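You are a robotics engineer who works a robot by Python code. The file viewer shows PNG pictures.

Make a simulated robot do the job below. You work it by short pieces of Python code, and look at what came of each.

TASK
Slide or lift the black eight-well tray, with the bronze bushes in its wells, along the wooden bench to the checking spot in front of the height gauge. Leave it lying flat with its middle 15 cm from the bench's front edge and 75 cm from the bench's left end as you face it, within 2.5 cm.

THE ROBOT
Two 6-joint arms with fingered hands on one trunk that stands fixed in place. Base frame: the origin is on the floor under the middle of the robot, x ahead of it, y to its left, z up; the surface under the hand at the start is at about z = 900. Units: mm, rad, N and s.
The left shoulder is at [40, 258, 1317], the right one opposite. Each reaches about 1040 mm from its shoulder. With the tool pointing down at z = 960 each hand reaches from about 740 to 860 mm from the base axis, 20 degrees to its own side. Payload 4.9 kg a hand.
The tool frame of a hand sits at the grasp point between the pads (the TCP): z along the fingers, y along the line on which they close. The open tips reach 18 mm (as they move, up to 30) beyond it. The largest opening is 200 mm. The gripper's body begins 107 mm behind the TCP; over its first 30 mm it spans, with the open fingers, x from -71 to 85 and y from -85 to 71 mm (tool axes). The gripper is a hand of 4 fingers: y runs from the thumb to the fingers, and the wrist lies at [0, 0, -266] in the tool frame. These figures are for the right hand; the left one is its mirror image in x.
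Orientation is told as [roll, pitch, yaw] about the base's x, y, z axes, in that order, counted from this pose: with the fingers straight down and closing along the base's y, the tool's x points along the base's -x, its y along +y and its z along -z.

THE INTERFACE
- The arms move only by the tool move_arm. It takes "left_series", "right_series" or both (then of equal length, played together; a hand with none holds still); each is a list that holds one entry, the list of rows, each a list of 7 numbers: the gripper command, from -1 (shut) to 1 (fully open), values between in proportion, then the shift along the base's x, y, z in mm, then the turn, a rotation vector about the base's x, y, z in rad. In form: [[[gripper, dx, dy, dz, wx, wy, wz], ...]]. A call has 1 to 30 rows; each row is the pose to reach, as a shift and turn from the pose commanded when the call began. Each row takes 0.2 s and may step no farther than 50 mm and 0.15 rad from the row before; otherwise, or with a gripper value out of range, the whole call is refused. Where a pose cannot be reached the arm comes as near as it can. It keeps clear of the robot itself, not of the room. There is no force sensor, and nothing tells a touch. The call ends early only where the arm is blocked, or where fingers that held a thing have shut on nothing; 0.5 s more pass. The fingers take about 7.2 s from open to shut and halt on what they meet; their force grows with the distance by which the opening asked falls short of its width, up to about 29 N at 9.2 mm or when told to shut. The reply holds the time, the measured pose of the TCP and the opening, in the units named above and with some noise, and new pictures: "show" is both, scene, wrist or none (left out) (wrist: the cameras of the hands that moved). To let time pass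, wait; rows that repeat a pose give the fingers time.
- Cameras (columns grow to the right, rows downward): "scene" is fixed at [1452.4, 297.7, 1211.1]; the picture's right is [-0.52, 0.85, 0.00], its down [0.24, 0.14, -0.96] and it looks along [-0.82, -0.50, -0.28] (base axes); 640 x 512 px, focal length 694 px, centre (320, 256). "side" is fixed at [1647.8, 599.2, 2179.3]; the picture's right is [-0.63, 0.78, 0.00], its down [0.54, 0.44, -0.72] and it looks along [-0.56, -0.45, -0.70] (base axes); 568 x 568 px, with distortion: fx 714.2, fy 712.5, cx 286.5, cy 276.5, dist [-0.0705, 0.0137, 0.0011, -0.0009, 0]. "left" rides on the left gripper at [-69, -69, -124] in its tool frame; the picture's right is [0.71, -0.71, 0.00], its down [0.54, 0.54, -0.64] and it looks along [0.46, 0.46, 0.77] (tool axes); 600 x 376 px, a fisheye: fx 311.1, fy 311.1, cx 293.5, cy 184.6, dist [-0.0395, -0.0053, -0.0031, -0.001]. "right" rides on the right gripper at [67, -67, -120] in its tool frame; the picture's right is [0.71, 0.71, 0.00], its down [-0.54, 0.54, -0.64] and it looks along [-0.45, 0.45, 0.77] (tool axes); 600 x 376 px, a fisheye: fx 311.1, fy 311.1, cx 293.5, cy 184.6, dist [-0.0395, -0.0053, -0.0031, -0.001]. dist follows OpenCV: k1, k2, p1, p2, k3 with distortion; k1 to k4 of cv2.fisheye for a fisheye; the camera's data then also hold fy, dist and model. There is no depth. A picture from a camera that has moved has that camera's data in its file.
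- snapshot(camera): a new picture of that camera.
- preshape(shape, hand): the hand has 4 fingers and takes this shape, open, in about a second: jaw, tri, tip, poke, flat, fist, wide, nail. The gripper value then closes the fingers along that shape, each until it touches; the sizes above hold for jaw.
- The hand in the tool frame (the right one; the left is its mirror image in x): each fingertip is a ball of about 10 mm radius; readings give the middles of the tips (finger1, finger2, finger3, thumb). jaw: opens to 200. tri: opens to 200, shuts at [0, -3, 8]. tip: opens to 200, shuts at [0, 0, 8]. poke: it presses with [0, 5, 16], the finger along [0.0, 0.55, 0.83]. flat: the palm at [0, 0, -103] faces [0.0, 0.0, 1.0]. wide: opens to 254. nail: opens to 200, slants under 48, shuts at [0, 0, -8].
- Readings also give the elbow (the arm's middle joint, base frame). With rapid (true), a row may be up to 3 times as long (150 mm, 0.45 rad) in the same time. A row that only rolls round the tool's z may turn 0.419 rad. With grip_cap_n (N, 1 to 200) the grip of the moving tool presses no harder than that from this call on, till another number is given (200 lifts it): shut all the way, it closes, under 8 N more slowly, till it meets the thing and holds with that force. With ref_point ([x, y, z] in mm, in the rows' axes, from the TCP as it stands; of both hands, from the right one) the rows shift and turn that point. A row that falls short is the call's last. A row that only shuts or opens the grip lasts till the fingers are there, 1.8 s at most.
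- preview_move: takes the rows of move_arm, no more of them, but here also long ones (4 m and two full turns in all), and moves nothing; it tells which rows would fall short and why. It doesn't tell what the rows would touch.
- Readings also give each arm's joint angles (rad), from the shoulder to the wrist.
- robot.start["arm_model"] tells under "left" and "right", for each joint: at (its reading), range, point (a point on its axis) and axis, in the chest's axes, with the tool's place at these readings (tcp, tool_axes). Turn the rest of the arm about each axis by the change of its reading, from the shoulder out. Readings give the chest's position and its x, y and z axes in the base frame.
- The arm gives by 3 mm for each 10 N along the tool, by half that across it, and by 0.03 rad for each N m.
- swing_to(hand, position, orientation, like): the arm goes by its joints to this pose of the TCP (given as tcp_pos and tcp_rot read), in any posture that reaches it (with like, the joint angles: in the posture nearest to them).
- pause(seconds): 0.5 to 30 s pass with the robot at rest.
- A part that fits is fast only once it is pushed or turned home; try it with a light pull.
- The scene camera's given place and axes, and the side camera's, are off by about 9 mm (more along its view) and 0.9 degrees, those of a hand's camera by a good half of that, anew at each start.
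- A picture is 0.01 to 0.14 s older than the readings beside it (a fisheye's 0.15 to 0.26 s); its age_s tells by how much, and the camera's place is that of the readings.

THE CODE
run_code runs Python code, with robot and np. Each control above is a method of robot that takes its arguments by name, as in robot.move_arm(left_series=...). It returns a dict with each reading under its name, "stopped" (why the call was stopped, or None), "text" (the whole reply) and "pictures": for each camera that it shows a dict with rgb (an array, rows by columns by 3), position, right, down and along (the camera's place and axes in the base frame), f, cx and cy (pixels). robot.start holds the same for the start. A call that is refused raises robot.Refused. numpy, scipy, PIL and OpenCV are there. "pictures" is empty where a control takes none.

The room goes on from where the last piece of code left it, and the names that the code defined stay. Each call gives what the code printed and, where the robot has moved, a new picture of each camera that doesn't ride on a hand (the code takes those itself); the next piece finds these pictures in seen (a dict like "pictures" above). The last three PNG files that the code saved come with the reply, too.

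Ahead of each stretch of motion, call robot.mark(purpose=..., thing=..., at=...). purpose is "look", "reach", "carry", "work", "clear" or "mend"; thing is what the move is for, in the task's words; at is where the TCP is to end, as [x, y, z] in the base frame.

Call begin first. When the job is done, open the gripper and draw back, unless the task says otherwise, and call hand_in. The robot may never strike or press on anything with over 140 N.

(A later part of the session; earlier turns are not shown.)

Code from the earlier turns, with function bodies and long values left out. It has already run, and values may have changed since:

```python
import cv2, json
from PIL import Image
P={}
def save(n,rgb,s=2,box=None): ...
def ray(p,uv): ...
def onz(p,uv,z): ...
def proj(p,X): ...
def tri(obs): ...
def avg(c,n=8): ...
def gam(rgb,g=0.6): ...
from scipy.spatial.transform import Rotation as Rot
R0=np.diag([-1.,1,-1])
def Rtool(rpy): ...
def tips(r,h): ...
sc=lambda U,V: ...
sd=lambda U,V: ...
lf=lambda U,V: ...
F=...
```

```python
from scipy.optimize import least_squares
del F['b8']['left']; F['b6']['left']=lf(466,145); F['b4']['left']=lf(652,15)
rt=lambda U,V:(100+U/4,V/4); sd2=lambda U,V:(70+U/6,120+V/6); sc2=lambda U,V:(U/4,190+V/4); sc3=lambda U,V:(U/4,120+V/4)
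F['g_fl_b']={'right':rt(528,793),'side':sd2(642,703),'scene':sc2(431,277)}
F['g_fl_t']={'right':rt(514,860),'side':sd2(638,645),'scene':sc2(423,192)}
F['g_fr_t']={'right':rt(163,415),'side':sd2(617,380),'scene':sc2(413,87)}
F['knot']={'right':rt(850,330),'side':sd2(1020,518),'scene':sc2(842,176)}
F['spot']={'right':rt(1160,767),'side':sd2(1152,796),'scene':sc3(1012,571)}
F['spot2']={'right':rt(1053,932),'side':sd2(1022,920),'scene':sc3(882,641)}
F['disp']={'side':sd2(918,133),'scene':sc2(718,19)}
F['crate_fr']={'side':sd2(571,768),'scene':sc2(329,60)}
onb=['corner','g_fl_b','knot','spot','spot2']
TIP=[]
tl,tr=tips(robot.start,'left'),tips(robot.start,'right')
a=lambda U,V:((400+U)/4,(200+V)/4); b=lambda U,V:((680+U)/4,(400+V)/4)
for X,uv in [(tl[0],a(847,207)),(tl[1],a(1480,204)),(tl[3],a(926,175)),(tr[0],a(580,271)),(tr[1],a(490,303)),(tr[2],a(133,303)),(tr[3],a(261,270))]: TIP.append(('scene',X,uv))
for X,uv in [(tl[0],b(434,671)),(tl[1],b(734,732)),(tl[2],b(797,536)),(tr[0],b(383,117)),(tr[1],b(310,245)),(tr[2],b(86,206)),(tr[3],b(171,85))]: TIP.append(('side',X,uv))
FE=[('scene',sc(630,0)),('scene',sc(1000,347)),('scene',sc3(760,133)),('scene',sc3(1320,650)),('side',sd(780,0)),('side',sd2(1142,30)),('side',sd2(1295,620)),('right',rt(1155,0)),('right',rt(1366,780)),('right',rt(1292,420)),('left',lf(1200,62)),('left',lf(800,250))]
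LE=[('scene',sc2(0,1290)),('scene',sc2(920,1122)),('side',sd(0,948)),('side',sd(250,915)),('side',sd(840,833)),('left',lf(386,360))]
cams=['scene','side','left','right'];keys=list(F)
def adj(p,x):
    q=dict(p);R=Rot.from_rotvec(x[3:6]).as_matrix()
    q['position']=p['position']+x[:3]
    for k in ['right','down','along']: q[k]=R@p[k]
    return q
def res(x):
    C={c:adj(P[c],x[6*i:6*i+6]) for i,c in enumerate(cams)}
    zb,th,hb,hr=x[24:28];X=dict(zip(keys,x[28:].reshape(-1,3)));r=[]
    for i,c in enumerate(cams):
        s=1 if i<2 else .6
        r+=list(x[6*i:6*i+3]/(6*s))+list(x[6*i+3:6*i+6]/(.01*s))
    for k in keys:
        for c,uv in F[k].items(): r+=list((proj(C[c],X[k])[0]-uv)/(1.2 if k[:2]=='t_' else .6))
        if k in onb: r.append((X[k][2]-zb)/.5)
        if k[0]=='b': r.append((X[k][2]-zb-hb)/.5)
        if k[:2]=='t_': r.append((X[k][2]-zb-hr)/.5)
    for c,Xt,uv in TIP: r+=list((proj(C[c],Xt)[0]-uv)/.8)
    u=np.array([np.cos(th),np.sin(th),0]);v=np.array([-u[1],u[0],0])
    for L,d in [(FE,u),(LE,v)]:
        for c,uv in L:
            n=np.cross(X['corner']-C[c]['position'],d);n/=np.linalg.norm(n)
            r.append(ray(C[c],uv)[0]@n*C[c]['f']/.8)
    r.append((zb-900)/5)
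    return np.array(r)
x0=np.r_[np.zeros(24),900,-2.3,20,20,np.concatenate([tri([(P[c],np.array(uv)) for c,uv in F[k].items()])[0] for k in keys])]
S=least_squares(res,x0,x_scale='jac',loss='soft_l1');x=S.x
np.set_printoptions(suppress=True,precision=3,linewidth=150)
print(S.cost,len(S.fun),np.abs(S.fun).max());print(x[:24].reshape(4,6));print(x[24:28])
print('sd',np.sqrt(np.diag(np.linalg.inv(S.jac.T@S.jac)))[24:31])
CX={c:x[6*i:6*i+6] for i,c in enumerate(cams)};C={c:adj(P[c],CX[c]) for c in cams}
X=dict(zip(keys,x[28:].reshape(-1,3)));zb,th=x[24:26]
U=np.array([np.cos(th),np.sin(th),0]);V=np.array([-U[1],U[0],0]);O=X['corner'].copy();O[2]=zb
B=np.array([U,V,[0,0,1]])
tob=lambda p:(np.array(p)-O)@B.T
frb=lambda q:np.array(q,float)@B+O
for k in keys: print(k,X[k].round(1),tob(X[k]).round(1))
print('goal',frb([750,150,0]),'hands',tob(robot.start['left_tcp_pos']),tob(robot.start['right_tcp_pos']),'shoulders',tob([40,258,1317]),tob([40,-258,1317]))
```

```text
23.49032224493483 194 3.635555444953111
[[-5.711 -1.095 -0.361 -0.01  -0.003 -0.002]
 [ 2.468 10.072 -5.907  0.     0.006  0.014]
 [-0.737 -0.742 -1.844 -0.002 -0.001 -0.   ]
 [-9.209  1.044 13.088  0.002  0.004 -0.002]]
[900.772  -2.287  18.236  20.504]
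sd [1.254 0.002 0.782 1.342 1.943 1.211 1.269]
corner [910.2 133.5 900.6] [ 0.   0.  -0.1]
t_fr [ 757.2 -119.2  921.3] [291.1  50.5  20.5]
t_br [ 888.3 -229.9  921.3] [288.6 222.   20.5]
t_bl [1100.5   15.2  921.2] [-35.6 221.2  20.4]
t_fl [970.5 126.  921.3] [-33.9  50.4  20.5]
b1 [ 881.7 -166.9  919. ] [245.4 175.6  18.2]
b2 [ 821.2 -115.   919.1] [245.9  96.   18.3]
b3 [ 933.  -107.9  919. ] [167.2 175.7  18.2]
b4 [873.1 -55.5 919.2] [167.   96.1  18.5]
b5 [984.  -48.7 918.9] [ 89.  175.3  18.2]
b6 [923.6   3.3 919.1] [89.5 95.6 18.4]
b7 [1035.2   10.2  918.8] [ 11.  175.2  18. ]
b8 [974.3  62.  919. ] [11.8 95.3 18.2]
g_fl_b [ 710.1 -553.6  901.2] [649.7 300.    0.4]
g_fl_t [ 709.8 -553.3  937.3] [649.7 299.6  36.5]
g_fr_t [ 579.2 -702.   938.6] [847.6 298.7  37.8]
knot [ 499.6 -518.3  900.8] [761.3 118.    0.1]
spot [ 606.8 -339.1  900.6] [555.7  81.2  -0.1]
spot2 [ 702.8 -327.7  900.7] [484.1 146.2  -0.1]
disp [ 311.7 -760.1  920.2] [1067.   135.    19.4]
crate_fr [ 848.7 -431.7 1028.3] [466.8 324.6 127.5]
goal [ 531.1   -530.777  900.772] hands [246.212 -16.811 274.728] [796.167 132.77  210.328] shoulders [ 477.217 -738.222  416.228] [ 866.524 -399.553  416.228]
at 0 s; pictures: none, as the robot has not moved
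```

```python
def tb(obs):
    X_,e=tri([(C[c],np.array(uv)) for c,uv in obs.items()]);return tob(X_).round(0),e
print('head low front-left',tb({'scene':(42,87),'side':sd2(398,156)}))
print('disc',tb({'scene':sc3(118,38),'side':sd2(356,234)}))
print('button',tb({'scene':sc2(322,60),'side':sd2(530,323)}))
print('button box foot',tob(onz(C['right'],rt(186,337),zb)))
print('scale',tob(onz(C['side'],[sd2(565,262),sd2(965,222)],zb+18)))
print('crate ribs',tob(onz(C['scene'],[sc2(375,1032),sc2(369,766),sc2(366,575),sc2(363,444)],zb)))
def ortho(p,z,box,s=2):
    u0,u1,v0,v1=box
    uu,vv=np.meshgrid(np.arange(u0,u1,1/s)+.5/s,np.arange(v1,v0,-1/s)-.5/s)
    W=frb(np.stack([uu.ravel(),vv.ravel(),np.full(uu.size,z)],1));m=(proj(p,W)-.5).astype(np.float32).reshape(*uu.shape,2)
    return cv2.remap(p['rgb'],m[...,0],m[...,1],cv2.INTER_CUBIC)
Image.fromarray(gam(ortho(C['side'],20,(-80,1200,-50,450),1))).save('a.png')
Image.fromarray(gam(ortho(C['scene'],19.5,(180,320,30,240),5),.5)).save('b.png')
def Rb(tv,tu):
    # tool y=-u, wrist leans to +u by tv and to -v by tu (deg)
    R=np.array([[0,-1,0],[-1,0,0],[0,0,-1.]]).T
    return B.T@Rot.from_euler('x',tu,degrees=True).as_matrix()@Rot.from_euler('y',tv,degrees=True).as_matrix()@R
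r0=robot.start
for tv,tu in [(6,7),(9,7),(12,7),(15,7)]:
    R=Rb(tv,tu);w=Rot.from_matrix(R@Rtool(r0['right_tcp_rot']).T).as_rotvec()
    g=frb([288,136,15])-8*R[:,2];d=g-np.array(r0['right_tcp_pos'])
    print(tv,tu,'wrist',tob(g-266*R[:,2]).round(),np.linalg.norm(g-266*R[:,2]-[40,-258,1317]).round(),w)
    e=d+622*U+14*V
    L=[1,-110,170,0,0,0,0]
    print(robot.preview_move(right_series=[[[0,0,0,0,0,0,0],[0,*(d+[0,0,50]),*w],[0,*d,*w],[0,*e,*w]]],left_series=[[L]*4])['text'])
print('without left',robot.preview_move(right_series=[[[0,*(d+[0,0,50]),*w],[0,*d,*w],[0,*e,*w]]])['text'])
```

```text
head low front-left (array([702., 372., 270.]), [array([-0.6,  0.1]), array([ 0.4, -0.1])])
disc (array([749., 400., 202.]), [array([0.1, 0. ]), array([-0.1, -0. ])])
button (array([892., 339.,  45.]), [array([0.2, 0. ]), array([-0.1, -0. ])])
button box foot [[859.36  299.833   0.   ]]
scale [[980.522 321.898  18.   ]
 [983.736 118.478  18.   ]]
crate ribs [[ 68.448 324.336   0.   ]
 [198.462 325.075   0.   ]
 [330.586 325.46    0.   ]
 [451.518 326.112   0.   ]]
6 7 wrist [317. 103. 285.] 756.0 [ 0.028 -0.158 -0.33 ]
left hand would fall short: row 1, 2, 3, 4 (row 1: joint 2, 5 at its end (1 is at the shoulder); short by 179.0 mm and 0.0 rad; no clear posture reaches the last pose from here)
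right hand would fall short: row 2, 3, 4 (row 2: joint 2 at its end (1 is at the shoulder); short by 384.0 mm and 0.262 rad; no clear posture reaches the last pose from here; it does with the tool turned by [-0.017, 0.262, 0.0] rad about the base axes)
left fingertips at the last pose, as now bent (base frame): [[729.0, 87.0, 1167.0], [667.0, 230.0, 1167.0], [524.0, 169.0, 1167.0], [586.0, 26.0, 1167.0]]
right fingertips at the last pose, as now bent (base frame): [[343.0, -580.0, 901.0], [495.0, -569.0, 925.0], [506.0, -722.0, 927.0], [354.0, -735.0, 902.0]]
9 7 wrist [331. 103. 284.] 746.0 [ 0.073 -0.185 -0.326]
left hand would fall short: row 1, 2, 3, 4 (row 1: joint 2, 5 at its end (1 is at the shoulder); short by 179.0 mm and 0.0 rad; no clear posture reaches the last pose from here)
right hand would fall short: row 2, 3, 4 (row 2: joint 2 at its end (1 is at the shoulder); short by 380.0 mm and 0.279 rad; no clear posture reaches the last pose from here; it does with the tool turned by [-0.384, 0.349, -0.07] rad about the base axes)
left fingertips at the last pose, as now bent (base frame): [[729.0, 87.0, 1167.0], [667.0, 230.0, 1167.0], [524.0, 169.0, 1167.0], [586.0, 26.0, 1167.0]]
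right fingertips at the last pose, as now bent (base frame): [[343.0, -580.0, 901.0], [494.0, -569.0, 931.0], [506.0, -722.0, 927.0], [355.0, -734.0, 896.0]]
12 7 wrist [345. 103. 281.] 737.0 [ 0.118 -0.213 -0.322]
left hand would fall short: row 1, 2, 3, 4 (row 1: joint 2, 5 at its end (1 is at the shoulder); short by 179.0 mm and 0.0 rad; no clear posture reaches the last pose from here)
right hand would fall short: row 2, 3, 4 (row 2: joint 2 at its end (1 is at the shoulder); short by 375.0 mm and 0.297 rad; no clear posture reaches the last pose from here; it does with the tool turned by [-0.384, 0.349, -0.07] rad about the base axes)
left fingertips at the last pose, as now bent (base frame): [[729.0, 87.0, 1167.0], [667.0, 230.0, 1167.0], [524.0, 169.0, 1167.0], [586.0, 26.0, 1167.0]]
right fingertips at the last pose, as now bent (base frame): [[343.0, -580.0, 901.0], [493.0, -569.0, 936.0], [506.0, -722.0, 927.0], [356.0, -734.0, 891.0]]
15 7 wrist [359. 104. 278.] 728.0 [ 0.163 -0.24  -0.318]
left hand would fall short: row 1, 2, 3, 4 (row 1: joint 2, 5 at its end (1 is at the shoulder); short by 179.0 mm and 0.0 rad; no clear posture reaches the last pose from here)
right hand would fall short: row 2, 3, 4 (row 2: joint 2 at its end (1 is at the shoulder); short by 370.0 mm and 0.314 rad; no clear posture reaches the last pose from here; it does with the tool turned by [-0.384, 0.349, -0.07] rad about the base axes)
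left fingertips at the last pose, as now bent (base frame): [[729.0, 87.0, 1167.0], [667.0, 230.0, 1167.0], [524.0, 169.0, 1167.0], [586.0, 26.0, 1167.0]]
right fingertips at the last pose, as now bent (base frame): [[343.0, -580.0, 901.0], [491.0, -570.0, 942.0], [506.0, -722.0, 927.0], [357.0, -734.0, 885.0]]
without left right hand would fall short: row 1, 2, 3 (row 1: joint 2 at its end (1 is at the shoulder); short by 370.0 mm and 0.314 rad; no clear posture reaches the last pose from here; it does with the tool turned by [-0.384, 0.349, -0.07] rad about the base axes)
right fingertips at the last pose, as now bent (base frame): [[343.0, -580.0, 901.0], [491.0, -570.0, 942.0], [506.0, -722.0, 927.0], [357.0, -734.0, 885.0]]
at 0 s; pictures: scene, side, a.png, b.png
```

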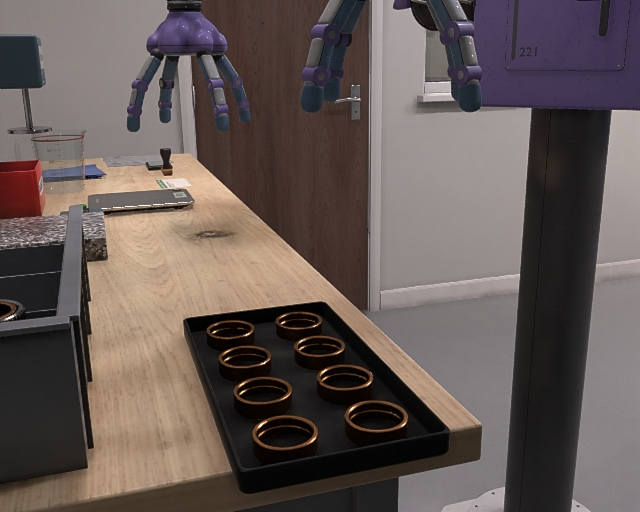

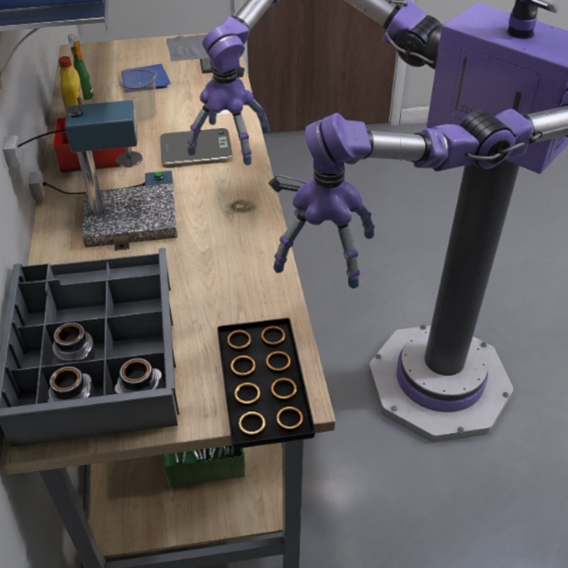

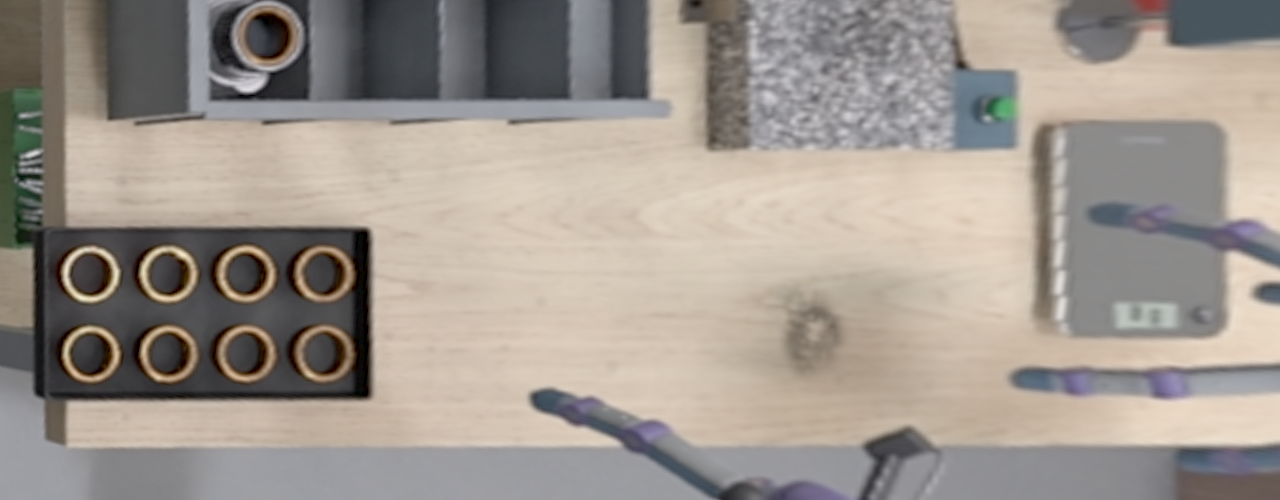

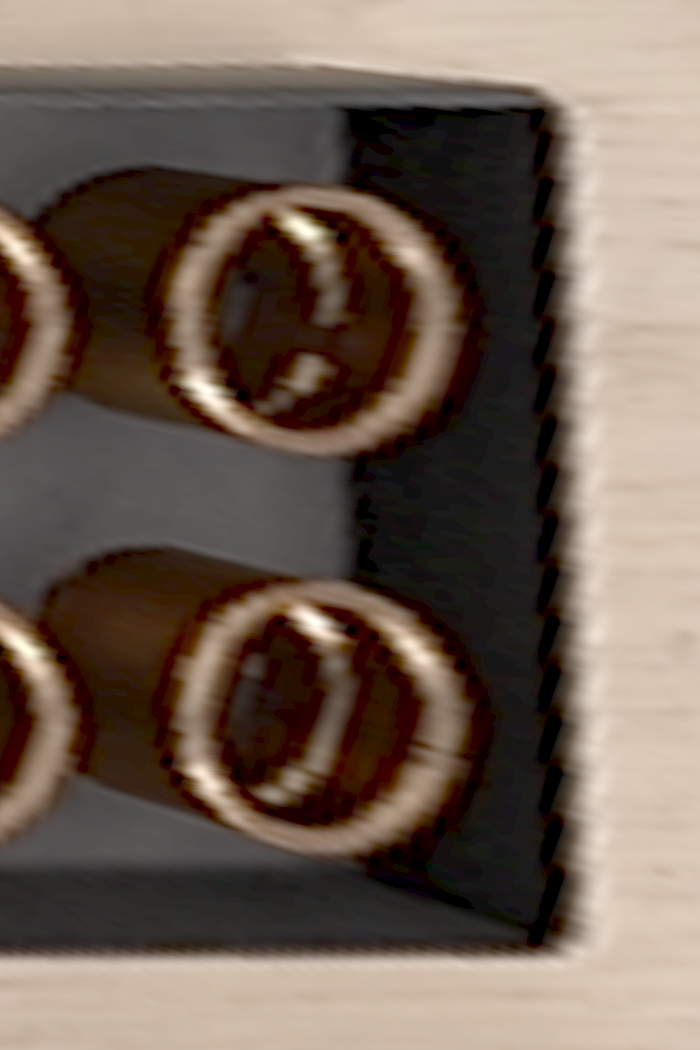

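```python
AM=robot.start['arm_model'];CH=np.array([0,0,1317.])
def fk(h,q):
    m=AM[h];R=np.eye(3);t=np.zeros(3);pts=[]
    for i in range(7):
        p=np.array(m['point'][i]);ax=np.array(m['axis'][i]);pts.append(R@p+t+CH)
        if np.linalg.norm(ax)>0:
            Ri=Rot.from_rotvec(ax/np.linalg.norm(ax)*(q[i]-m['at'][i])).as_matrix()
            t=t+R@(p-Ri@p);R=R@Ri
    return R@np.array(m['tcp'])+t+CH,R@np.array(m['tool_axes']).T,np.array(pts)
idx=[0,1,3,4,5,6]
def ik(h,p,R,q0):
    rg=np.array(AM[h]['range'])[idx]
    def f(z):
        q=np.zeros(7);q[idx]=z;a,b,_=fk(h,q)
        return np.r_[a-p,300*Rot.from_matrix(b@R.T).as_rotvec()]
    s=least_squares(f,np.clip(np.array(q0)[idx],rg[:,0]+1e-4,rg[:,1]-1e-4),bounds=(rg[:,0],rg[:,1]),max_nfev=60)
    q=np.zeros(7);q[idx]=s.x;return q,np.linalg.norm(s.fun)
rng=np.random.default_rng(0)
def allik(h,p,R,n=25):
    rg=np.array(AM[h]['range']);out=[]
    for i in range(n):
        q,e=ik(h,p,R,rng.uniform(rg[:,0],rg[:,1]))
        if e<.5 and not any(np.abs(q-o).max()<.05 for o in out): out.append(q)
    return out
for tv,tu in [(6,7),(9,7)]:
    R=Rb(tv,tu);g=frb([288,136,15])-8*R[:,2]
    for q in allik('right',g,R):
        print(tv,tu)
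        for s in np.linspace(0,1,8):
            q,e=ik('right',g+s*(622*U+14*V),R,q);print('  ',round(s,2),q,round(e,1),'elbow',tob(fk('right',q)[2][3]).round())
for h in ['right','left']:
    print(h,allik(h,np.array(r0[h+'_tcp_pos'])+[0,5,0],Rtool(r0[h+'_tcp_rot'])))
```

```text
6 7
   0.0 [ 1.086 -0.118  0.     0.596  2.485  1.846  1.794] 0.0 elbow [ 608. -170.  273.]
   0.14 [ 0.825 -0.028  0.     1.076  2.364  2.164  1.54 ] 0.0 elbow [ 664. -183.  187.]
   0.29 [0.66  0.105 0.    1.355 2.357 2.358 1.376] 0.0 elbow [ 730. -183.  143.]
   0.43 [0.518 0.294 0.    1.552 2.478 2.461 1.32 ] 0.0 elbow [ 813. -174.  122.]
   0.57 [0.367 0.551 0.    1.688 2.802 2.395 1.438] 0.0 elbow [ 919. -162.  131.]
   0.71 [0.302 0.71  0.    1.711 2.862 2.449 1.411] 35.9 elbow [ 974. -153.  156.]
   0.86 [0.284 0.83  0.    1.649 2.862 2.533 1.3  ] 78.3 elbow [1007. -142.  184.]
   1.0 [0.312 0.933 0.    1.484 2.862 2.612 1.103] 117.9 elbow [1028. -128.  215.]
6 7
   0.0 [ 1.086 -0.119  0.     0.596  0.512 -1.846 -0.179] 0.0 elbow [ 608. -170.  273.]
   0.14 [ 0.825 -0.029  0.     1.076  0.731 -2.164 -0.093] 0.0 elbow [ 664. -183.  187.]
   0.29 [ 0.66   0.105  0.     1.355  0.976 -2.358 -0.004] 0.0 elbow [ 730. -183.  143.]
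   0.43 [ 0.518  0.294  0.     1.552  1.246 -2.461  0.087] 0.0 elbow [ 813. -174.  122.]
   0.57 [ 0.367  0.551  0.     1.688  1.474 -2.395  0.11 ] 0.0 elbow [ 919. -162.  131.]
   0.71 [ 0.16   0.904  0.     1.771  1.624 -2.09   0.008] 0.0 elbow [1042. -155.  194.]
   0.86 [-0.313  1.571  0.     1.778  1.838 -1.324 -0.258] 7.0 elbow [1128. -131.  406.]
   1.0 [-0.333  1.571  0.     1.592  1.969 -1.401 -0.442] 50.8 elbow [1128. -131.  406.]
9 7
   0.0 [ 1.026 -0.107  0.     0.703  0.557 -1.859 -0.19 ] 0.0 elbow [ 617. -173.  252.]
   0.14 [ 0.794 -0.011  0.     1.127  0.771 -2.14  -0.11 ] 0.0 elbow [ 674. -184.  178.]
   0.29 [ 0.635  0.131  0.     1.39   1.014 -2.316 -0.023] 0.0 elbow [ 742. -182.  138.]
   0.43 [ 0.493  0.329  0.     1.576  1.274 -2.391  0.057] 0.0 elbow [ 829. -172.  121.]
   0.57 [ 0.337  0.599  0.     1.704  1.49  -2.292  0.062] 0.0 elbow [ 938. -161.  136.]
   0.71 [ 0.113  0.972  0.     1.777  1.643 -1.952 -0.052] 0.0 elbow [1062. -155.  211.]
   0.86 [-0.319  1.571  0.     1.752  1.873 -1.281 -0.32 ] 14.3 elbow [1128. -131.  406.]
   1.0 [-0.34   1.571  0.     1.554  2.025 -1.365 -0.523] 56.6 elbow [1128. -131.  405.]
9 7
   0.0 [ 1.026 -0.107  0.     0.703  2.518  1.859  1.771] 0.0 elbow [ 617. -173.  252.]
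   0.14 [ 0.794 -0.01   0.     1.127  2.432  2.14   1.551] 0.0 elbow [ 674. -184.  178.]
   0.29 [0.635 0.131 0.    1.39  2.453 2.316 1.416] 0.0 elbow [ 742. -182.  138.]
   0.43 [0.493 0.33  0.    1.576 2.609 2.391 1.392] 0.0 elbow [ 829. -172.  121.]
   0.57 [0.361 0.563 0.    1.692 2.862 2.357 1.474] 8.8 elbow [ 924. -162.  133.]
   0.71 [0.317 0.7   0.    1.7   2.862 2.454 1.402] 49.5 elbow [ 969. -151.  155.]
   0.86 [0.308 0.822 0.    1.626 2.862 2.547 1.273] 91.2 elbow [1002. -138.  184.]
   1.0 [0.351 0.929 0.    1.433 2.862 2.639 1.042] 129.2 elbow [1021. -122.  218.]
right [array([-0.185,  2.023,  0.   ,  1.779, -1.619,  1.545,  1.691]), array([-0.185,  2.022,  0.   ,  1.779,  2.43 , -1.545, -0.543])]
left []
at 0 s; pictures: none, as the robot has not moved
```

```python
qs=np.array([1.026,-0.107,0,0.703,0.557,-1.859,-0.19]);qe=np.array([0.16,0.9,0,1.77,1.62,-2.09,0])
for tu in [3,5,7]:
  for tv in [-10,-13,-16,-19,-22]:
    R=Rb(tv,tu);o=[]
    for hz in [17,50]:
        g=frb([899,150,hz])-R@[0,11.5,8];q,e=ik('right',g,R,qe);o+=[q.round(2),round(e,1)]
    print(tu,tv,*o)
print('head top',tb({'scene':(39,36),'side':(267/2,238/2)}),tb({'scene':(41,35),'side':(267/2,201/2)}))
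OBS={'bench':([0,0,-40],[2100,750,0]),'crate':([40,322,0],[470,720,130]),'granite':([648,298,0],[930,560,48]),'head':([698,370,268],[802,580,365]),'disc':([708,358,195],[792,442,270]),'scale':([980,110,0],[1150,330,22]),'red':([950,400,0],[1250,700,140])}
def body(h,q,side=110,op=110):
    p,R,J=fk(h,q);S_=[]
    for d,r in [((1,0),side),((-1,0),side),((0,1),op),((0,-1),op)]:
        d=np.array(d);zt=8 if r<=110 else -15
        for s in np.linspace(0,1,5): S_.append([*(p+R@[*(d*(50+(r-50)*s+15*np.sin(np.pi*s))),-112+(zt+112)*s]),14 if s<1 else 10])
    S_.append([*(p+R@[0,0,-135]),70]);S_.append([*(p+R@[67 if h=='right' else -69,-67,-122]),25]);S_.append([*J[5],75])
    for s in np.linspace(0,1,8): S_.append([*(J[3]+(J[5]-J[3])*s),55])
    return np.array(S_)
qL=np.array(AM['left']['at']);qR=np.array(AM['right']['at']);LB=body('left',qL)
def clear(S_,LB=LB):
    b_=tob(S_[:,:3]);o={}
    for k,(lo,hi) in OBS.items(): o[k]=(np.linalg.norm(np.maximum(0,np.maximum(lo-b_,b_-hi)),axis=1)-S_[:,3]).min()
    o['left']=(np.linalg.norm(S_[:,None,:3]-LB[None,:,:3],axis=2)-S_[:,None,3]-LB[None,:,3]).min()
    return o
def swing(qa,qb,n=11,side=110):
    Q=[qa+(qb-qa)*s for s in np.linspace(0,1,n)];f_=[fk('right',q) for q in Q];T=np.array([f[0] for f in f_])
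    d=T[-1]-T[0];s=np.clip((T-T[0])@d/(d@d),0,1);dev=np.linalg.norm(T-T[0]-s[:,None]*d,axis=1).max()
    sink=min(T[0,2],T[-1,2])-T[:,2].min();cl=[clear(body('right',q,side)) for q in Q]
    rot=sum(Rot.from_matrix(f_[i+1][1]@f_[i][1].T).magnitude() for i in range(n-1))
    return dict(dev=dev,sink=sink,len=np.linalg.norm(np.diff(T,axis=0),axis=1).sum(),rot=rot,cl={k:round(min(c[k] for c in cl),3) for k in cl[0]},T=T)
Rg=Rb(8,6);qh,e=ik('right',frb([288,136,75]),Rg,qs);print(qh,e)
s=swing(qR,qh);print({k:v for k,v in s.items() if k!='T'});print(tob(s['T']).round())
```

```text
3 -10 [-0.3   1.57  0.    1.72  1.87 -1.65 -0.16] 3.9 [-0.23  1.57  0.    1.72  1.93 -1.77 -0.12] 10.4
3 -13 [-0.16  1.38  0.    1.73  1.8  -1.94 -0.06] 0.0 [-0.23  1.57  0.    1.74  1.92 -1.81 -0.08] 2.6
3 -16 [-0.05  1.24  0.    1.72  1.77 -2.18  0.04] 0.0 [-0.06  1.35  0.    1.75  1.87 -2.16  0.06] 0.0
3 -19 [ 0.02  1.14  0.    1.71  1.77 -2.37  0.12] 0.0 [ 0.03  1.21  0.    1.74  1.87 -2.4   0.17] 0.0
3 -22 [ 0.08  1.05  0.    1.7   1.77 -2.55  0.21] 0.0 [ 0.1   1.11  0.    1.73  1.91 -2.63  0.3 ] 0.0
5 -10 [-0.31  1.57  0.    1.73  1.83 -1.64 -0.14] 8.5 [-0.23  1.57  0.    1.74  1.9  -1.76 -0.1 ] 15.2
5 -13 [-0.31  1.57  0.    1.76  1.81 -1.68 -0.09] 0.5 [-0.23  1.57  0.    1.76  1.88 -1.8  -0.06] 7.1
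5 -16 [-0.11  1.3   0.    1.75  1.74 -2.07  0.03] 0.0 [-0.16  1.47  0.    1.78  1.85 -1.97  0.02] 0.0
5 -19 [-0.02  1.18  0.    1.75  1.73 -2.28  0.11] 0.0 [-0.02  1.27  0.    1.77  1.83 -2.29  0.15] 0.0
5 -22 [ 0.04  1.08  0.    1.73  1.73 -2.47  0.19] 0.0 [ 0.06  1.15  0.    1.76  1.85 -2.53  0.26] 0.0
7 -10 [-0.32  1.57  0.    1.75  1.79 -1.62 -0.11] 13.0 [-0.24  1.57  0.    1.75  1.86 -1.74 -0.08] 19.8
7 -13 [-0.32  1.57  0.    1.78  1.77 -1.66 -0.07] 4.8 [-0.24  1.57  0.    1.78  1.84 -1.78 -0.03] 11.5
7 -16 [-0.18  1.38  0.    1.78  1.72 -1.94  0.02] 0.0 [-0.24  1.57  0.    1.8   1.83 -1.82  0.01] 3.1
7 -19 [-0.07  1.23  0.    1.78  1.69 -2.2   0.1 ] 0.0 [-0.08  1.34  0.    1.8   1.79 -2.17  0.13] 0.0
7 -22 [ 0.    1.12  0.    1.77  1.68 -2.4   0.18] 0.0 [ 0.02  1.19  0.    1.79  1.8  -2.43  0.24] 0.0
head top (array([707., 369., 345.]), [array([-0.8,  0. ]), array([ 0.5, -0.1])]) (array([790., 369., 349.]), [array([0.1, 0.1]), array([-0., -0.])])
[ 1.101 -0.108  0.     0.7    0.632 -1.995 -0.115] 6.80502140415906e-13
{'dev': np.float64(412.33172719717294), 'sink': np.float64(30.27111956072656), 'len': np.float64(1378.8278291369757), 'rot': 4.6197197956952225, 'cl': {'bench': np.float64(-8.241), 'crate': np.float64(-14.0), 'granite': np.float64(-2.409), 'head': np.float64(-70.0), 'disc': np.float64(-66.069), 'scale': np.float64(185.201), 'red': np.float64(92.449), 'left': np.float64(-19.847)}}
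[[797. 132. 208.]
 [722. 204. 247.]
 [684. 288. 322.]
 [702. 374. 395.]
 [758. 453. 418.]
 [805. 511. 371.]
 [796. 534. 267.]
 [712. 509. 151.]
 [569. 428.  69.]
 [413. 296.  45.]
 [288. 136.  75.]]
at 0 s; pictures: none, as the robot has not moved
```

```python
from scipy.optimize import minimize
import time
def mk(z): q=np.zeros(7);q[idx]=z;return q
ph,Rh,_=fk('right',qh)
def cost(z):
    q=mk(z);s=swing(qR,q,7);p,R,_=fk('right',q)
    c=s['len']+np.linalg.norm(p-ph)+120*(s['rot']+Rot.from_matrix(Rh@R.T).magnitude())
    c+=5*max(0,s['dev']-160)+10*max(0,s['sink']-30)+sum(6*max(0,80-v) for v in s['cl'].values())
    return c
t0=time.time();best=[]
for z0 in [[0.4,0.6,1.9,-1.0,-0.4,0.5],[0.2,0.5,2.2,0,-0.5,0]]:
    o=minimize(cost,z0,method='Powell',bounds=[(-1,2),(-.3,1.3),(.3,2.4),(-2.7,2.7),(-2,-.4),(-2.9,2.9)],options=dict(maxfev=700,xtol=.02,ftol=.002))
    s=swing(qR,mk(o.x));print(o.x,o.fun,{k:v for k,v in s.items() if k!='T'},time.time()-t0);print(tob(s['T']).round());best.append(o.x)
```

```text
[ 0.051  0.511  1.882 -0.147 -0.408  0.126] 1194.5373590478703 {'dev': np.float64(83.1149202654446), 'sink': np.float64(28.389246313345893), 'len': np.float64(427.8666326087191), 'rot': 2.526593248316964, 'cl': {'bench': np.float64(81.597), 'crate': np.float64(107.399), 'granite': np.float64(88.126), 'head': np.float64(121.09), 'disc': np.float64(112.539), 'scale': np.float64(185.201), 'red': np.float64(234.949), 'left': np.float64(154.73)}} 0.9687831401824951
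[[797. 132. 208.]
 [737. 124. 184.]
 [675. 118. 180.]
 [621. 120. 194.]
 [578. 129. 219.]
 [551. 146. 247.]
 [539. 170. 269.]
 [538. 195. 278.]
 [540. 218. 270.]
 [540. 232. 246.]
 [531. 233. 209.]]
[-0.157  0.714  2.09   0.101 -0.413  0.248] 1139.0415497171577 {'dev': np.float64(74.2840516833823), 'sink': np.float64(23.945933153350097), 'len': np.float64(423.2269354114197), 'rot': 2.3870708835710968, 'cl': {'bench': np.float64(80.012), 'crate': np.float64(134.889), 'granite': np.float64(132.137), 'head': np.float64(129.688), 'disc': np.float64(112.539), 'scale': np.float64(185.201), 'red': np.float64(234.949), 'left': np.float64(133.344)}} 2.5111167430877686
[[797. 132. 208.]
 [733. 109. 178.]
 [670.  88. 169.]
 [613.  75. 180.]
 [569.  71. 202.]
 [540.  79. 228.]
 [525.  96. 248.]
 [523. 116. 257.]
 [527. 135. 250.]
 [532. 147. 228.]
 [533. 145. 193.]]
at 0 s; pictures: none, as the robot has not moved
```

```python
def cost(z):
    q=mk(z);s=swing(qR,q,11,146);p,R,_=fk('right',q)
    c=s['len']+np.linalg.norm(p-ph)+120*(s['rot']+Rot.from_matrix(Rh@R.T).magnitude())
    c+=5*max(0,s['dev']-140)+10*max(0,s['sink']-25)+sum(6*max(0,75-v) for v in s['cl'].values())
    return c
bs=[]
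for k in range(5):
    z0=best[1]+rng.normal(0,.15,6);z0[4]=-.6
    o=minimize(cost,z0,method='Powell',bounds=[(-1,2),(-.3,1.1),(.3,2.3),(-2.7,2.7),(-2,-.55),(-2.9,2.9)],options=dict(maxfev=900,xtol=.01,ftol=.001))
    bs.append((o.fun,o.x));print(round(o.fun),o.x)
qW=mk(min(bs,key=lambda a:a[0])[1]);s=swing(qR,qW,21,146);print({k:v for k,v in s.items() if k!='T'})
for t in np.linspace(0,1,11):
    q=qR+(qW-qR)*t;p,R,J=fk('right',q);print(tob(p).round(),'z',(B@R[:,2]).round(2),'wrist',tob(J[5]).round(),'elbow',tob(J[3]).round(),J[3].round(),{k:int(v) for k,v in clear(body('right',q,146)).items()})
```

```text
1188 [-0.057  0.57   2.04   0.294 -0.555  0.004]
1246 [ 0.089  0.483  1.908 -0.149 -0.554  0.117]
1177 [-0.094  0.565  2.09   0.33  -0.554 -0.094]
1290 [ 0.408  0.094  1.662 -0.49  -0.55  -0.101]
1350 [-0.093  0.606  2.078  1.354 -0.577  0.121]
{'dev': np.float64(94.85280507345081), 'sink': np.float64(6.236012061832525), 'len': np.float64(472.7532277405515), 'rot': 2.5592968403671716, 'cl': {'bench': np.float64(74.999), 'crate': np.float64(125.684), 'granite': np.float64(136.966), 'head': np.float64(99.98), 'disc': np.float64(78.543), 'scale': np.float64(177.739), 'red': np.float64(234.949), 'left': np.float64(112.075)}}
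[797. 132. 208.] z [-0.  0. -1.] wrist [797. 132. 474.] elbow [1083. -132.  564.] [ 100. -597. 1464.] {'bench': 190, 'crate': 288, 'granite': 167, 'head': 99, 'disc': 78, 'scale': 185, 'red': 234, 'left': 333}
[726. 106. 179.] z [-0.3  -0.08 -0.95] wrist [807. 127. 432.] elbow [1104. -127.  515.] [  90. -616. 1416.] {'bench': 128, 'crate': 211, 'granite': 153, 'head': 140, 'disc': 125, 'scale': 193, 'red': 259, 'left': 273}
[657.  86. 177.] z [-0.58 -0.12 -0.8 ] wrist [811. 118. 390.] elbow [1118. -126.  464.] [  81. -627. 1364.] {'bench': 102, 'crate': 183, 'granite': 149, 'head': 178, 'disc': 178, 'scale': 240, 'red': 311, 'left': 219}
[597.  75. 195.] z [-0.8  -0.11 -0.59] wrist [810. 105. 352.] elbow [1127. -130.  411.] [  72. -631. 1312.] {'bench': 110, 'crate': 203, 'granite': 157, 'head': 190, 'disc': 191, 'scale': 260, 'red': 314, 'left': 180}
[554.  77. 226.] z [-0.94 -0.04 -0.34] wrist [804.  89. 317.] elbow [1129. -138.  359.] [  65. -627. 1259.] {'bench': 127, 'crate': 185, 'granite': 177, 'head': 206, 'disc': 198, 'scale': 269, 'red': 311, 'left': 154}
[530.  92. 255.] z [-0.99  0.08 -0.11] wrist [793.  70. 286.] elbow [1125. -151.  307.] [  58. -616. 1208.] {'bench': 140, 'crate': 161, 'granite': 193, 'head': 219, 'disc': 210, 'scale': 248, 'red': 318, 'left': 140}
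[522. 114. 274.] z [-0.97  0.24  0.05] wrist [779.  49. 259.] elbow [1114. -167.  257.] [  53. -597. 1158.] {'bench': 147, 'crate': 146, 'granite': 196, 'head': 197, 'disc': 209, 'scale': 231, 'red': 332, 'left': 137}
[523. 138. 275.] z [-0.9   0.42  0.14] wrist [762.  27. 238.] elbow [1097. -188.  211.] [  48. -571. 1112.] {'bench': 139, 'crate': 133, 'granite': 182, 'head': 174, 'disc': 193, 'scale': 224, 'red': 354, 'left': 140}
[526. 154. 256.] z [-0.82  0.56  0.12] wrist [743.   4. 223.] elbow [1075. -211.  168.] [  45. -539. 1069.] {'bench': 121, 'crate': 125, 'granite': 159, 'head': 156, 'disc': 170, 'scale': 227, 'red': 379, 'left': 140}
[523. 155. 221.] z [-0.75  0.66  0.03] wrist [723. -20. 212.] elbow [1047. -237.  131.] [  44. -501. 1032.] {'bench': 98, 'crate': 130, 'granite': 140, 'head': 154, 'disc': 154, 'scale': 241, 'red': 398, 'left': 132}
[510. 138. 181.] z [-0.72  0.68 -0.1 ] wrist [702. -44. 207.] elbow [1015. -266.   99.] [  43. -458. 1000.] {'bench': 74, 'crate': 151, 'granite': 143, 'head': 171, 'disc': 168, 'scale': 264, 'red': 404, 'left': 112}
at 0 s; pictures: none, as the robot has not moved
```

```python
def rpy(R): return Rot.from_matrix(R@R0.T).as_euler('xyz')
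robot.mark(purpose='reach',thing='black eight-well tray',at=frb([289,136,25]).round().tolist())
r=robot.preshape(shape='tip',hand='right');print(r['right_fingertips'],r['right_grip_width'])
pW,RW,_=fk('right',qW);print(pW,rpy(RW))
r=robot.swing_to(hand='right',position=pW.tolist(),orientation=rpy(RW).tolist(),like=qW.tolist());print(r['text'])
p=robot.snapshot(camera='right')['pictures']['right'];save('a.png',p['rgb'],2)
```

```text
[[142.1, -0.6, -9.0], [-0.8, 108.3, 8.5], [-142.9, 0.8, -9.0], [-0.1, -110.0, 7.8]] 199.9
[ 679.672 -341.473 1081.747] [ 1.449 -0.621 -1.401]
t: 8.3
left_tcp_pos: [735.9, -41.1, 1175.5]
left_tcp_rot: [-0.002, 0.001, -0.38]
left_grip_width: 200.0
left_shape: jaw
left_fingertips: [[-110.3, -0.4, 8.0], [0.2, 110.5, 8.4], [109.2, -0.3, 7.0], [-0.4, -109.4, 8.3]]
left_joint angles: [1.518, -0.41, 0.0, 0.405, 2.136, 2.501, -2.534]
left_elbow: [383.5, 107.1, 1329.7]
right_tcp_pos: [678.3, -343.0, 1083.5]
right_tcp_rot: [1.451, -0.622, -1.395]
right_grip_width: 199.4
right_shape: tip
right_fingertips: [[143.0, 0.1, -9.7], [-0.8, 108.3, 8.5], [-143.2, 0.5, -10.5], [-0.1, -110.0, 7.8]]
right_joint angles: [-0.913, 2.557, 0.0, 2.089, 2.173, 1.475, -1.319]
right_elbow: [303.6, -464.4, 1479.7]
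chest position: [-0.1, -0.9, 1317.1]
chest axes: [[1.0, 0.0, 0.0], [0.0, 1.0, 0.0], [0.0, 0.0, 1.0]]
at 8 s; pictures: scene, side, a.png
```

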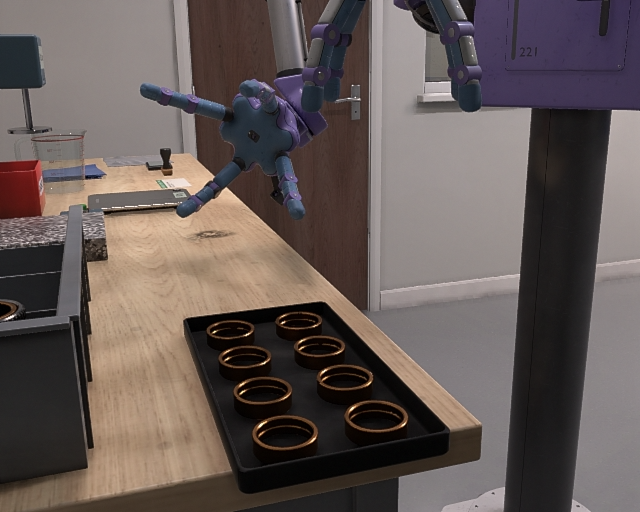

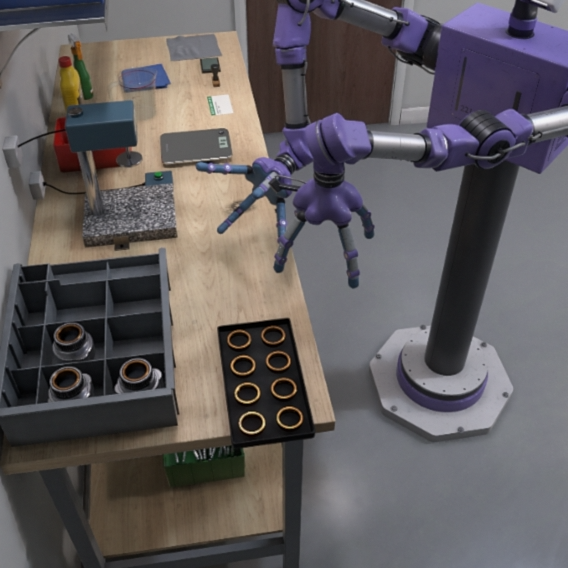

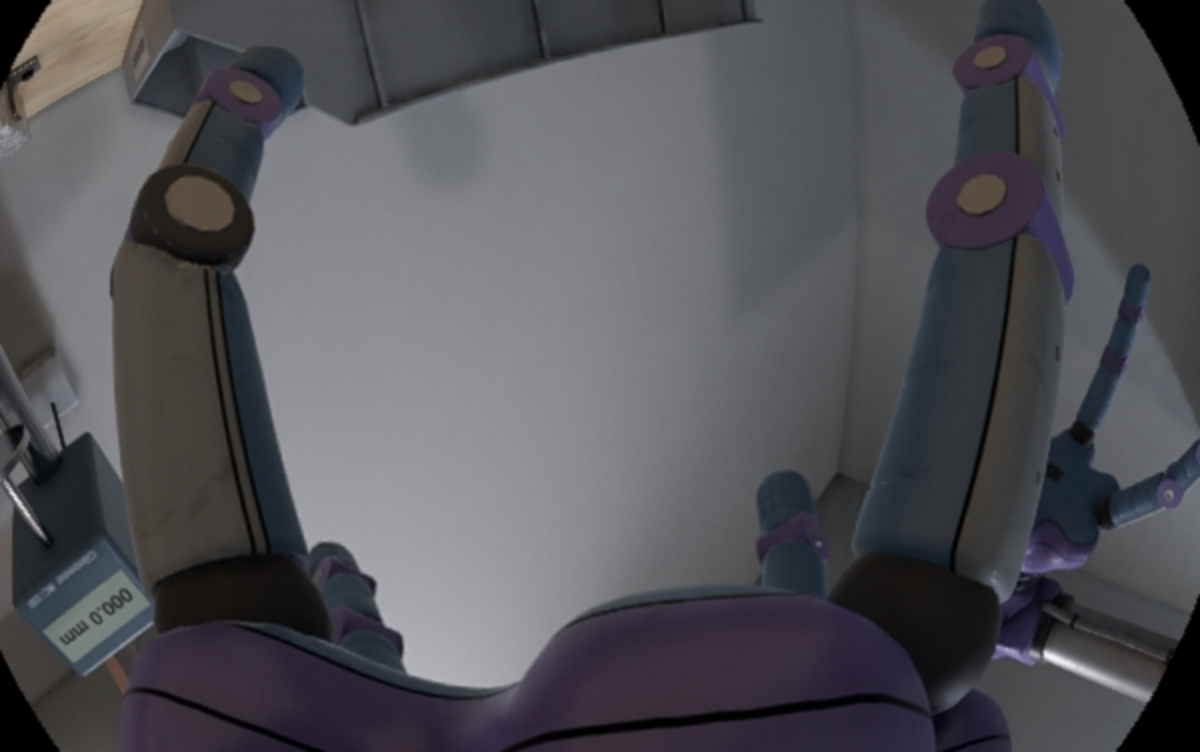

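```python
rn=r;qn=np.array(rn['right_joint angles']);pn=np.array(rn['right_tcp_pos']);Rn=Rtool(rn['right_tcp_rot'])
print(fk('right',qn)[0],pn)
print(allik('right',pn,Rn,40))
def row(p,R,g=1,p0=None,R0_=None):
    return [g,*(p-(pn if p0 is None else p0)),*Rot.from_matrix(R@(Rn if R0_ is None else R0_).T).as_rotvec()]
o=robot.preview_move(right_series=[[row(ph,Rh)]]);print(o.keys());print(o['text'])
for t in [.2,.4,.6,.8]:
    q=qW+(qh-qW)*t;p,R,J=fk('right',q)
    print(t,q,tob(p).round(),{k:int(v) for k,v in clear(body('right',q,146)).items()});print(robot.preview_move(right_series=[[row(p,R)]])['text'].split('\n')[0])
    for qq in allik('right',p,R,30):
        s=swing(qn,qq,21,146);print('   ',qq,{k:int(v) for k,v in s.items() if k not in('T','cl')},{k:int(v) for k,v in s['cl'].items()})
s=swing(qR,qn,21,146);print('done swing',{k:v for k,v in s.items() if k!='T'});print(tob(s['T'])[::2].round())
```

```text
[ 679.283 -342.81  1083.364] [ 678.3 -343.  1083.5]
[array([-0.099,  0.588,  0.   ,  2.092,  0.331, -0.543, -0.08 ])]
dict_keys(['stopped', 'text', 'right hand would fall short', 'right fingertips at the last pose, as now bent (base frame)', 'pictures'])
right hand would fall short: row 1 (row 1: joint 2 at its end (1 is at the shoulder); short by 246.0 mm and 1.274 rad; no clear posture reaches the last pose from here; it does with the tool turned by [0.192, -0.175, 0.035] rad about the base axes)
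right fingertips at the last pose, as now bent (base frame): [[715.0, -80.0, 969.0], [895.0, -90.0, 981.0], [930.0, -267.0, 999.0], [755.0, -256.0, 952.0]]
0.2 [ 0.145  0.43   0.     1.812  0.39  -0.842 -0.098] [514. 239. 112.] {'bench': 13, 'crate': 100, 'granite': 71, 'head': 119, 'disc': 100, 'scale': 249, 'red': 346, 'left': 200}
right hand would fall short: row 1 (row 1: joint 2 at its end (1 is at the shoulder); short by 113.0 mm and 0.297 rad; another posture of the arm reaches the last pose)
    [ 0.145  0.43   0.     1.812  0.39  -0.842 -0.098] {'dev': 83, 'sink': 0, 'len': 284, 'rot': 0} {'bench': 13, 'crate': 100, 'granite': 39, 'head': 79, 'disc': 76, 'scale': 192, 'red': 307, 'left': 113}
0.4 [ 0.384  0.296  0.     1.534  0.45  -1.13  -0.102] [484. 280.  52.] {'bench': -14, 'crate': 13, 'granite': 77, 'head': 170, 'disc': 134, 'scale': 271, 'red': 366, 'left': 182}
right hand would fall short: row 1 (row 1: joint 2 at its end (1 is at the shoulder); short by 189.0 mm and 0.559 rad; another posture of the arm reaches the last pose)
    [ 0.384  0.296  0.     1.534  0.45  -1.13  -0.102] {'dev': 169, 'sink': 0, 'len': 504, 'rot': 1} {'bench': -14, 'crate': 6, 'granite': -14, 'head': -10, 'disc': -14, 'scale': 168, 'red': 235, 'left': 113}
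0.6 [ 0.623  0.161  0.     1.256  0.511 -1.419 -0.106] [420. 268.  21.] {'bench': -14, 'crate': 10, 'granite': 135, 'head': 227, 'disc': 218, 'scale': 323, 'red': 441, 'left': 119}
right hand would fall short: row 1 (row 1: joint 2 at its end (1 is at the shoulder); short by 224.0 mm and 0.803 rad; another posture of the arm reaches the last pose)
    [ 0.623  0.161  0.     1.256  0.511 -1.419 -0.106] {'dev': 271, 'sink': 4, 'len': 763, 'rot': 1} {'bench': -14, 'crate': -14, 'granite': -14, 'head': -14, 'disc': -14, 'scale': 154, 'red': 172, 'left': 113}
    [0.623 0.161 0.    1.256 2.841 1.419 2.224] {'dev': 531, 'sink': 29, 'len': 1354, 'rot': 6} {'bench': -14, 'crate': -9, 'granite': -14, 'head': -14, 'disc': 19, 'scale': 13, 'red': 6, 'left': 113}
0.8 [ 0.862  0.027  0.     0.978  0.571 -1.707 -0.111] [346. 214.  29.] {'bench': -10, 'crate': -14, 'granite': 212, 'head': 286, 'disc': 286, 'scale': 391, 'red': 527, 'left': 52}
right hand would fall short: row 1 (row 1: joint 2 at its end (1 is at the shoulder); short by 236.0 mm and 1.047 rad; another posture of the arm reaches the last pose)
    [0.862 0.027 0.    0.978 2.672 1.707 1.99 ] {'dev': 609, 'sink': 60, 'len': 1677, 'rot': 5} {'bench': -14, 'crate': -14, 'granite': -26, 'head': -14, 'disc': 22, 'scale': -1, 'red': -10, 'left': 52}
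    [ 0.862  0.027  0.     0.978  0.571 -1.707 -0.111] {'dev': 347, 'sink': 32, 'len': 1031, 'rot': 1} {'bench': -14, 'crate': -14, 'granite': -14, 'head': -3, 'disc': -18, 'scale': 148, 'red': 119, 'left': 52}
done swing {'dev': np.float64(288.56447323090936), 'sink': np.float64(0.0), 'len': np.float64(799.6898671833734), 'rot': 3.544698245909662, 'cl': {'bench': np.float64(76.243), 'crate': np.float64(145.171), 'granite': np.float64(142.852), 'head': np.float64(99.98), 'disc': np.float64(78.543), 'scale': np.float64(183.043), 'red': np.float64(234.949), 'left': np.float64(51.384)}}
[[ 797.  132.  208.]
 [ 743.   41.  201.]
 [ 688.  -37.  220.]
 [ 632.  -91.  257.]
 [ 577. -115.  300.]
 [ 526. -107.  337.]
 [ 484.  -72.  356.]
 [ 456.  -18.  350.]
 [ 448.   44.  316.]
 [ 466.  100.  258.]
 [ 511.  138.  183.]]
at 8 s; pictures: scene, side
```

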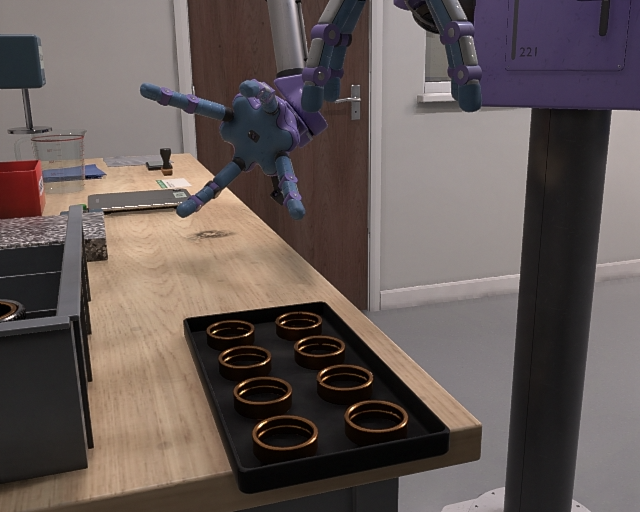

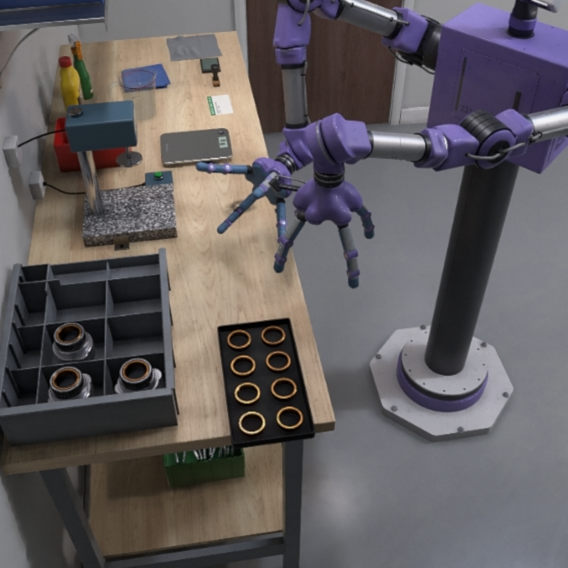

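```python
def pv(p,R): return robot.preview_move(right_series=[[row(p,R)]])['text'].split('\n')[0][-150:]
for dy in [15,40,80]:
    print(dy,pv(pn+[0,dy,0],Rn))
for q in [[-.1,.45,0,2.09,.33,-.55,-.09],[-.1,.45,0,2.09,.33,-.9,-.09],[.3,.4,0,1.8,.33,-.3,-.09],[.3,.4,0,1.8,.33,-.55,-.09],[.3,.4,0,1.8,.33,-1.2,-.09],[.3,.2,0,2.0,.5,-1.2,-.09]]:
    p,R,J=fk('right',q);print(q,pv(p,R))
s=swing(qn,qW,21,146);print({k:v for k,v in s.items() if k!='T'});print(tob(s['T'])[::2].round())
```

```text
15 d fall short: row 1 (row 1: joint 2 at its end (1 is at the shoulder); short by 14.0 mm and 0.0 rad; another posture of the arm reaches the last pose)
40 d fall short: row 1 (row 1: joint 2 at its end (1 is at the shoulder); short by 38.0 mm and 0.0 rad; another posture of the arm reaches the last pose)
80 d fall short: row 1 (row 1: joint 2 at its end (1 is at the shoulder); short by 78.0 mm and 0.0 rad; another posture of the arm reaches the last pose)
[-0.1, 0.45, 0, 2.09, 0.33, -0.55, -0.09] fall short: row 1 (row 1: joint 2 at its end (1 is at the shoulder); short by 25.0 mm and 0.105 rad; another posture of the arm reaches the last pose)
[-0.1, 0.45, 0, 2.09, 0.33, -0.9, -0.09] fall short: row 1 (row 1: joint 2 at its end (1 is at the shoulder); short by 66.0 mm and 0.244 rad; another posture of the arm reaches the last pose)
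[0.3, 0.4, 0, 1.8, 0.33, -0.3, -0.09] all short: row 1 (row 1: joint 2 at its end (1 is at the shoulder); short by 166.0 mm and 0.401 rad; another posture of the arm reaches the last pose)
[0.3, 0.4, 0, 1.8, 0.33, -0.55, -0.09] all short: row 1 (row 1: joint 2 at its end (1 is at the shoulder); short by 150.0 mm and 0.244 rad; another posture of the arm reaches the last pose)
[0.3, 0.4, 0, 1.8, 0.33, -1.2, -0.09] all short: row 1 (row 1: joint 2 at its end (1 is at the shoulder); short by 119.0 mm and 0.454 rad; another posture of the arm reaches the last pose)
[0.3, 0.2, 0, 2.0, 0.5, -1.2, -0.09] all short: row 1 (row 1: joint 2 at its end (1 is at the shoulder); short by 100.0 mm and 0.262 rad; another posture of the arm reaches the last pose)
{'dev': np.float64(77.89639186086875), 'sink': np.float64(1.5606621042536517), 'len': np.float64(183.24314872045974), 'rot': 0.996368182979292, 'cl': {'bench': np.float64(71.277), 'crate': np.float64(151.132), 'granite': np.float64(142.852), 'head': np.float64(166.627), 'disc': np.float64(163.571), 'scale': np.float64(220.073), 'red': np.float64(367.014), 'left': np.float64(106.951)}}
[[511. 138. 183.]
 [515. 130. 200.]
 [522. 116. 215.]
 [530.  99. 222.]
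 [538.  84. 223.]
 [542.  75. 216.]
 [540.  73. 205.]
 [535.  80. 193.]
 [526.  96. 184.]
 [517. 116. 179.]
 [510. 138. 181.]]
at 8 s; pictures: scene, side
```

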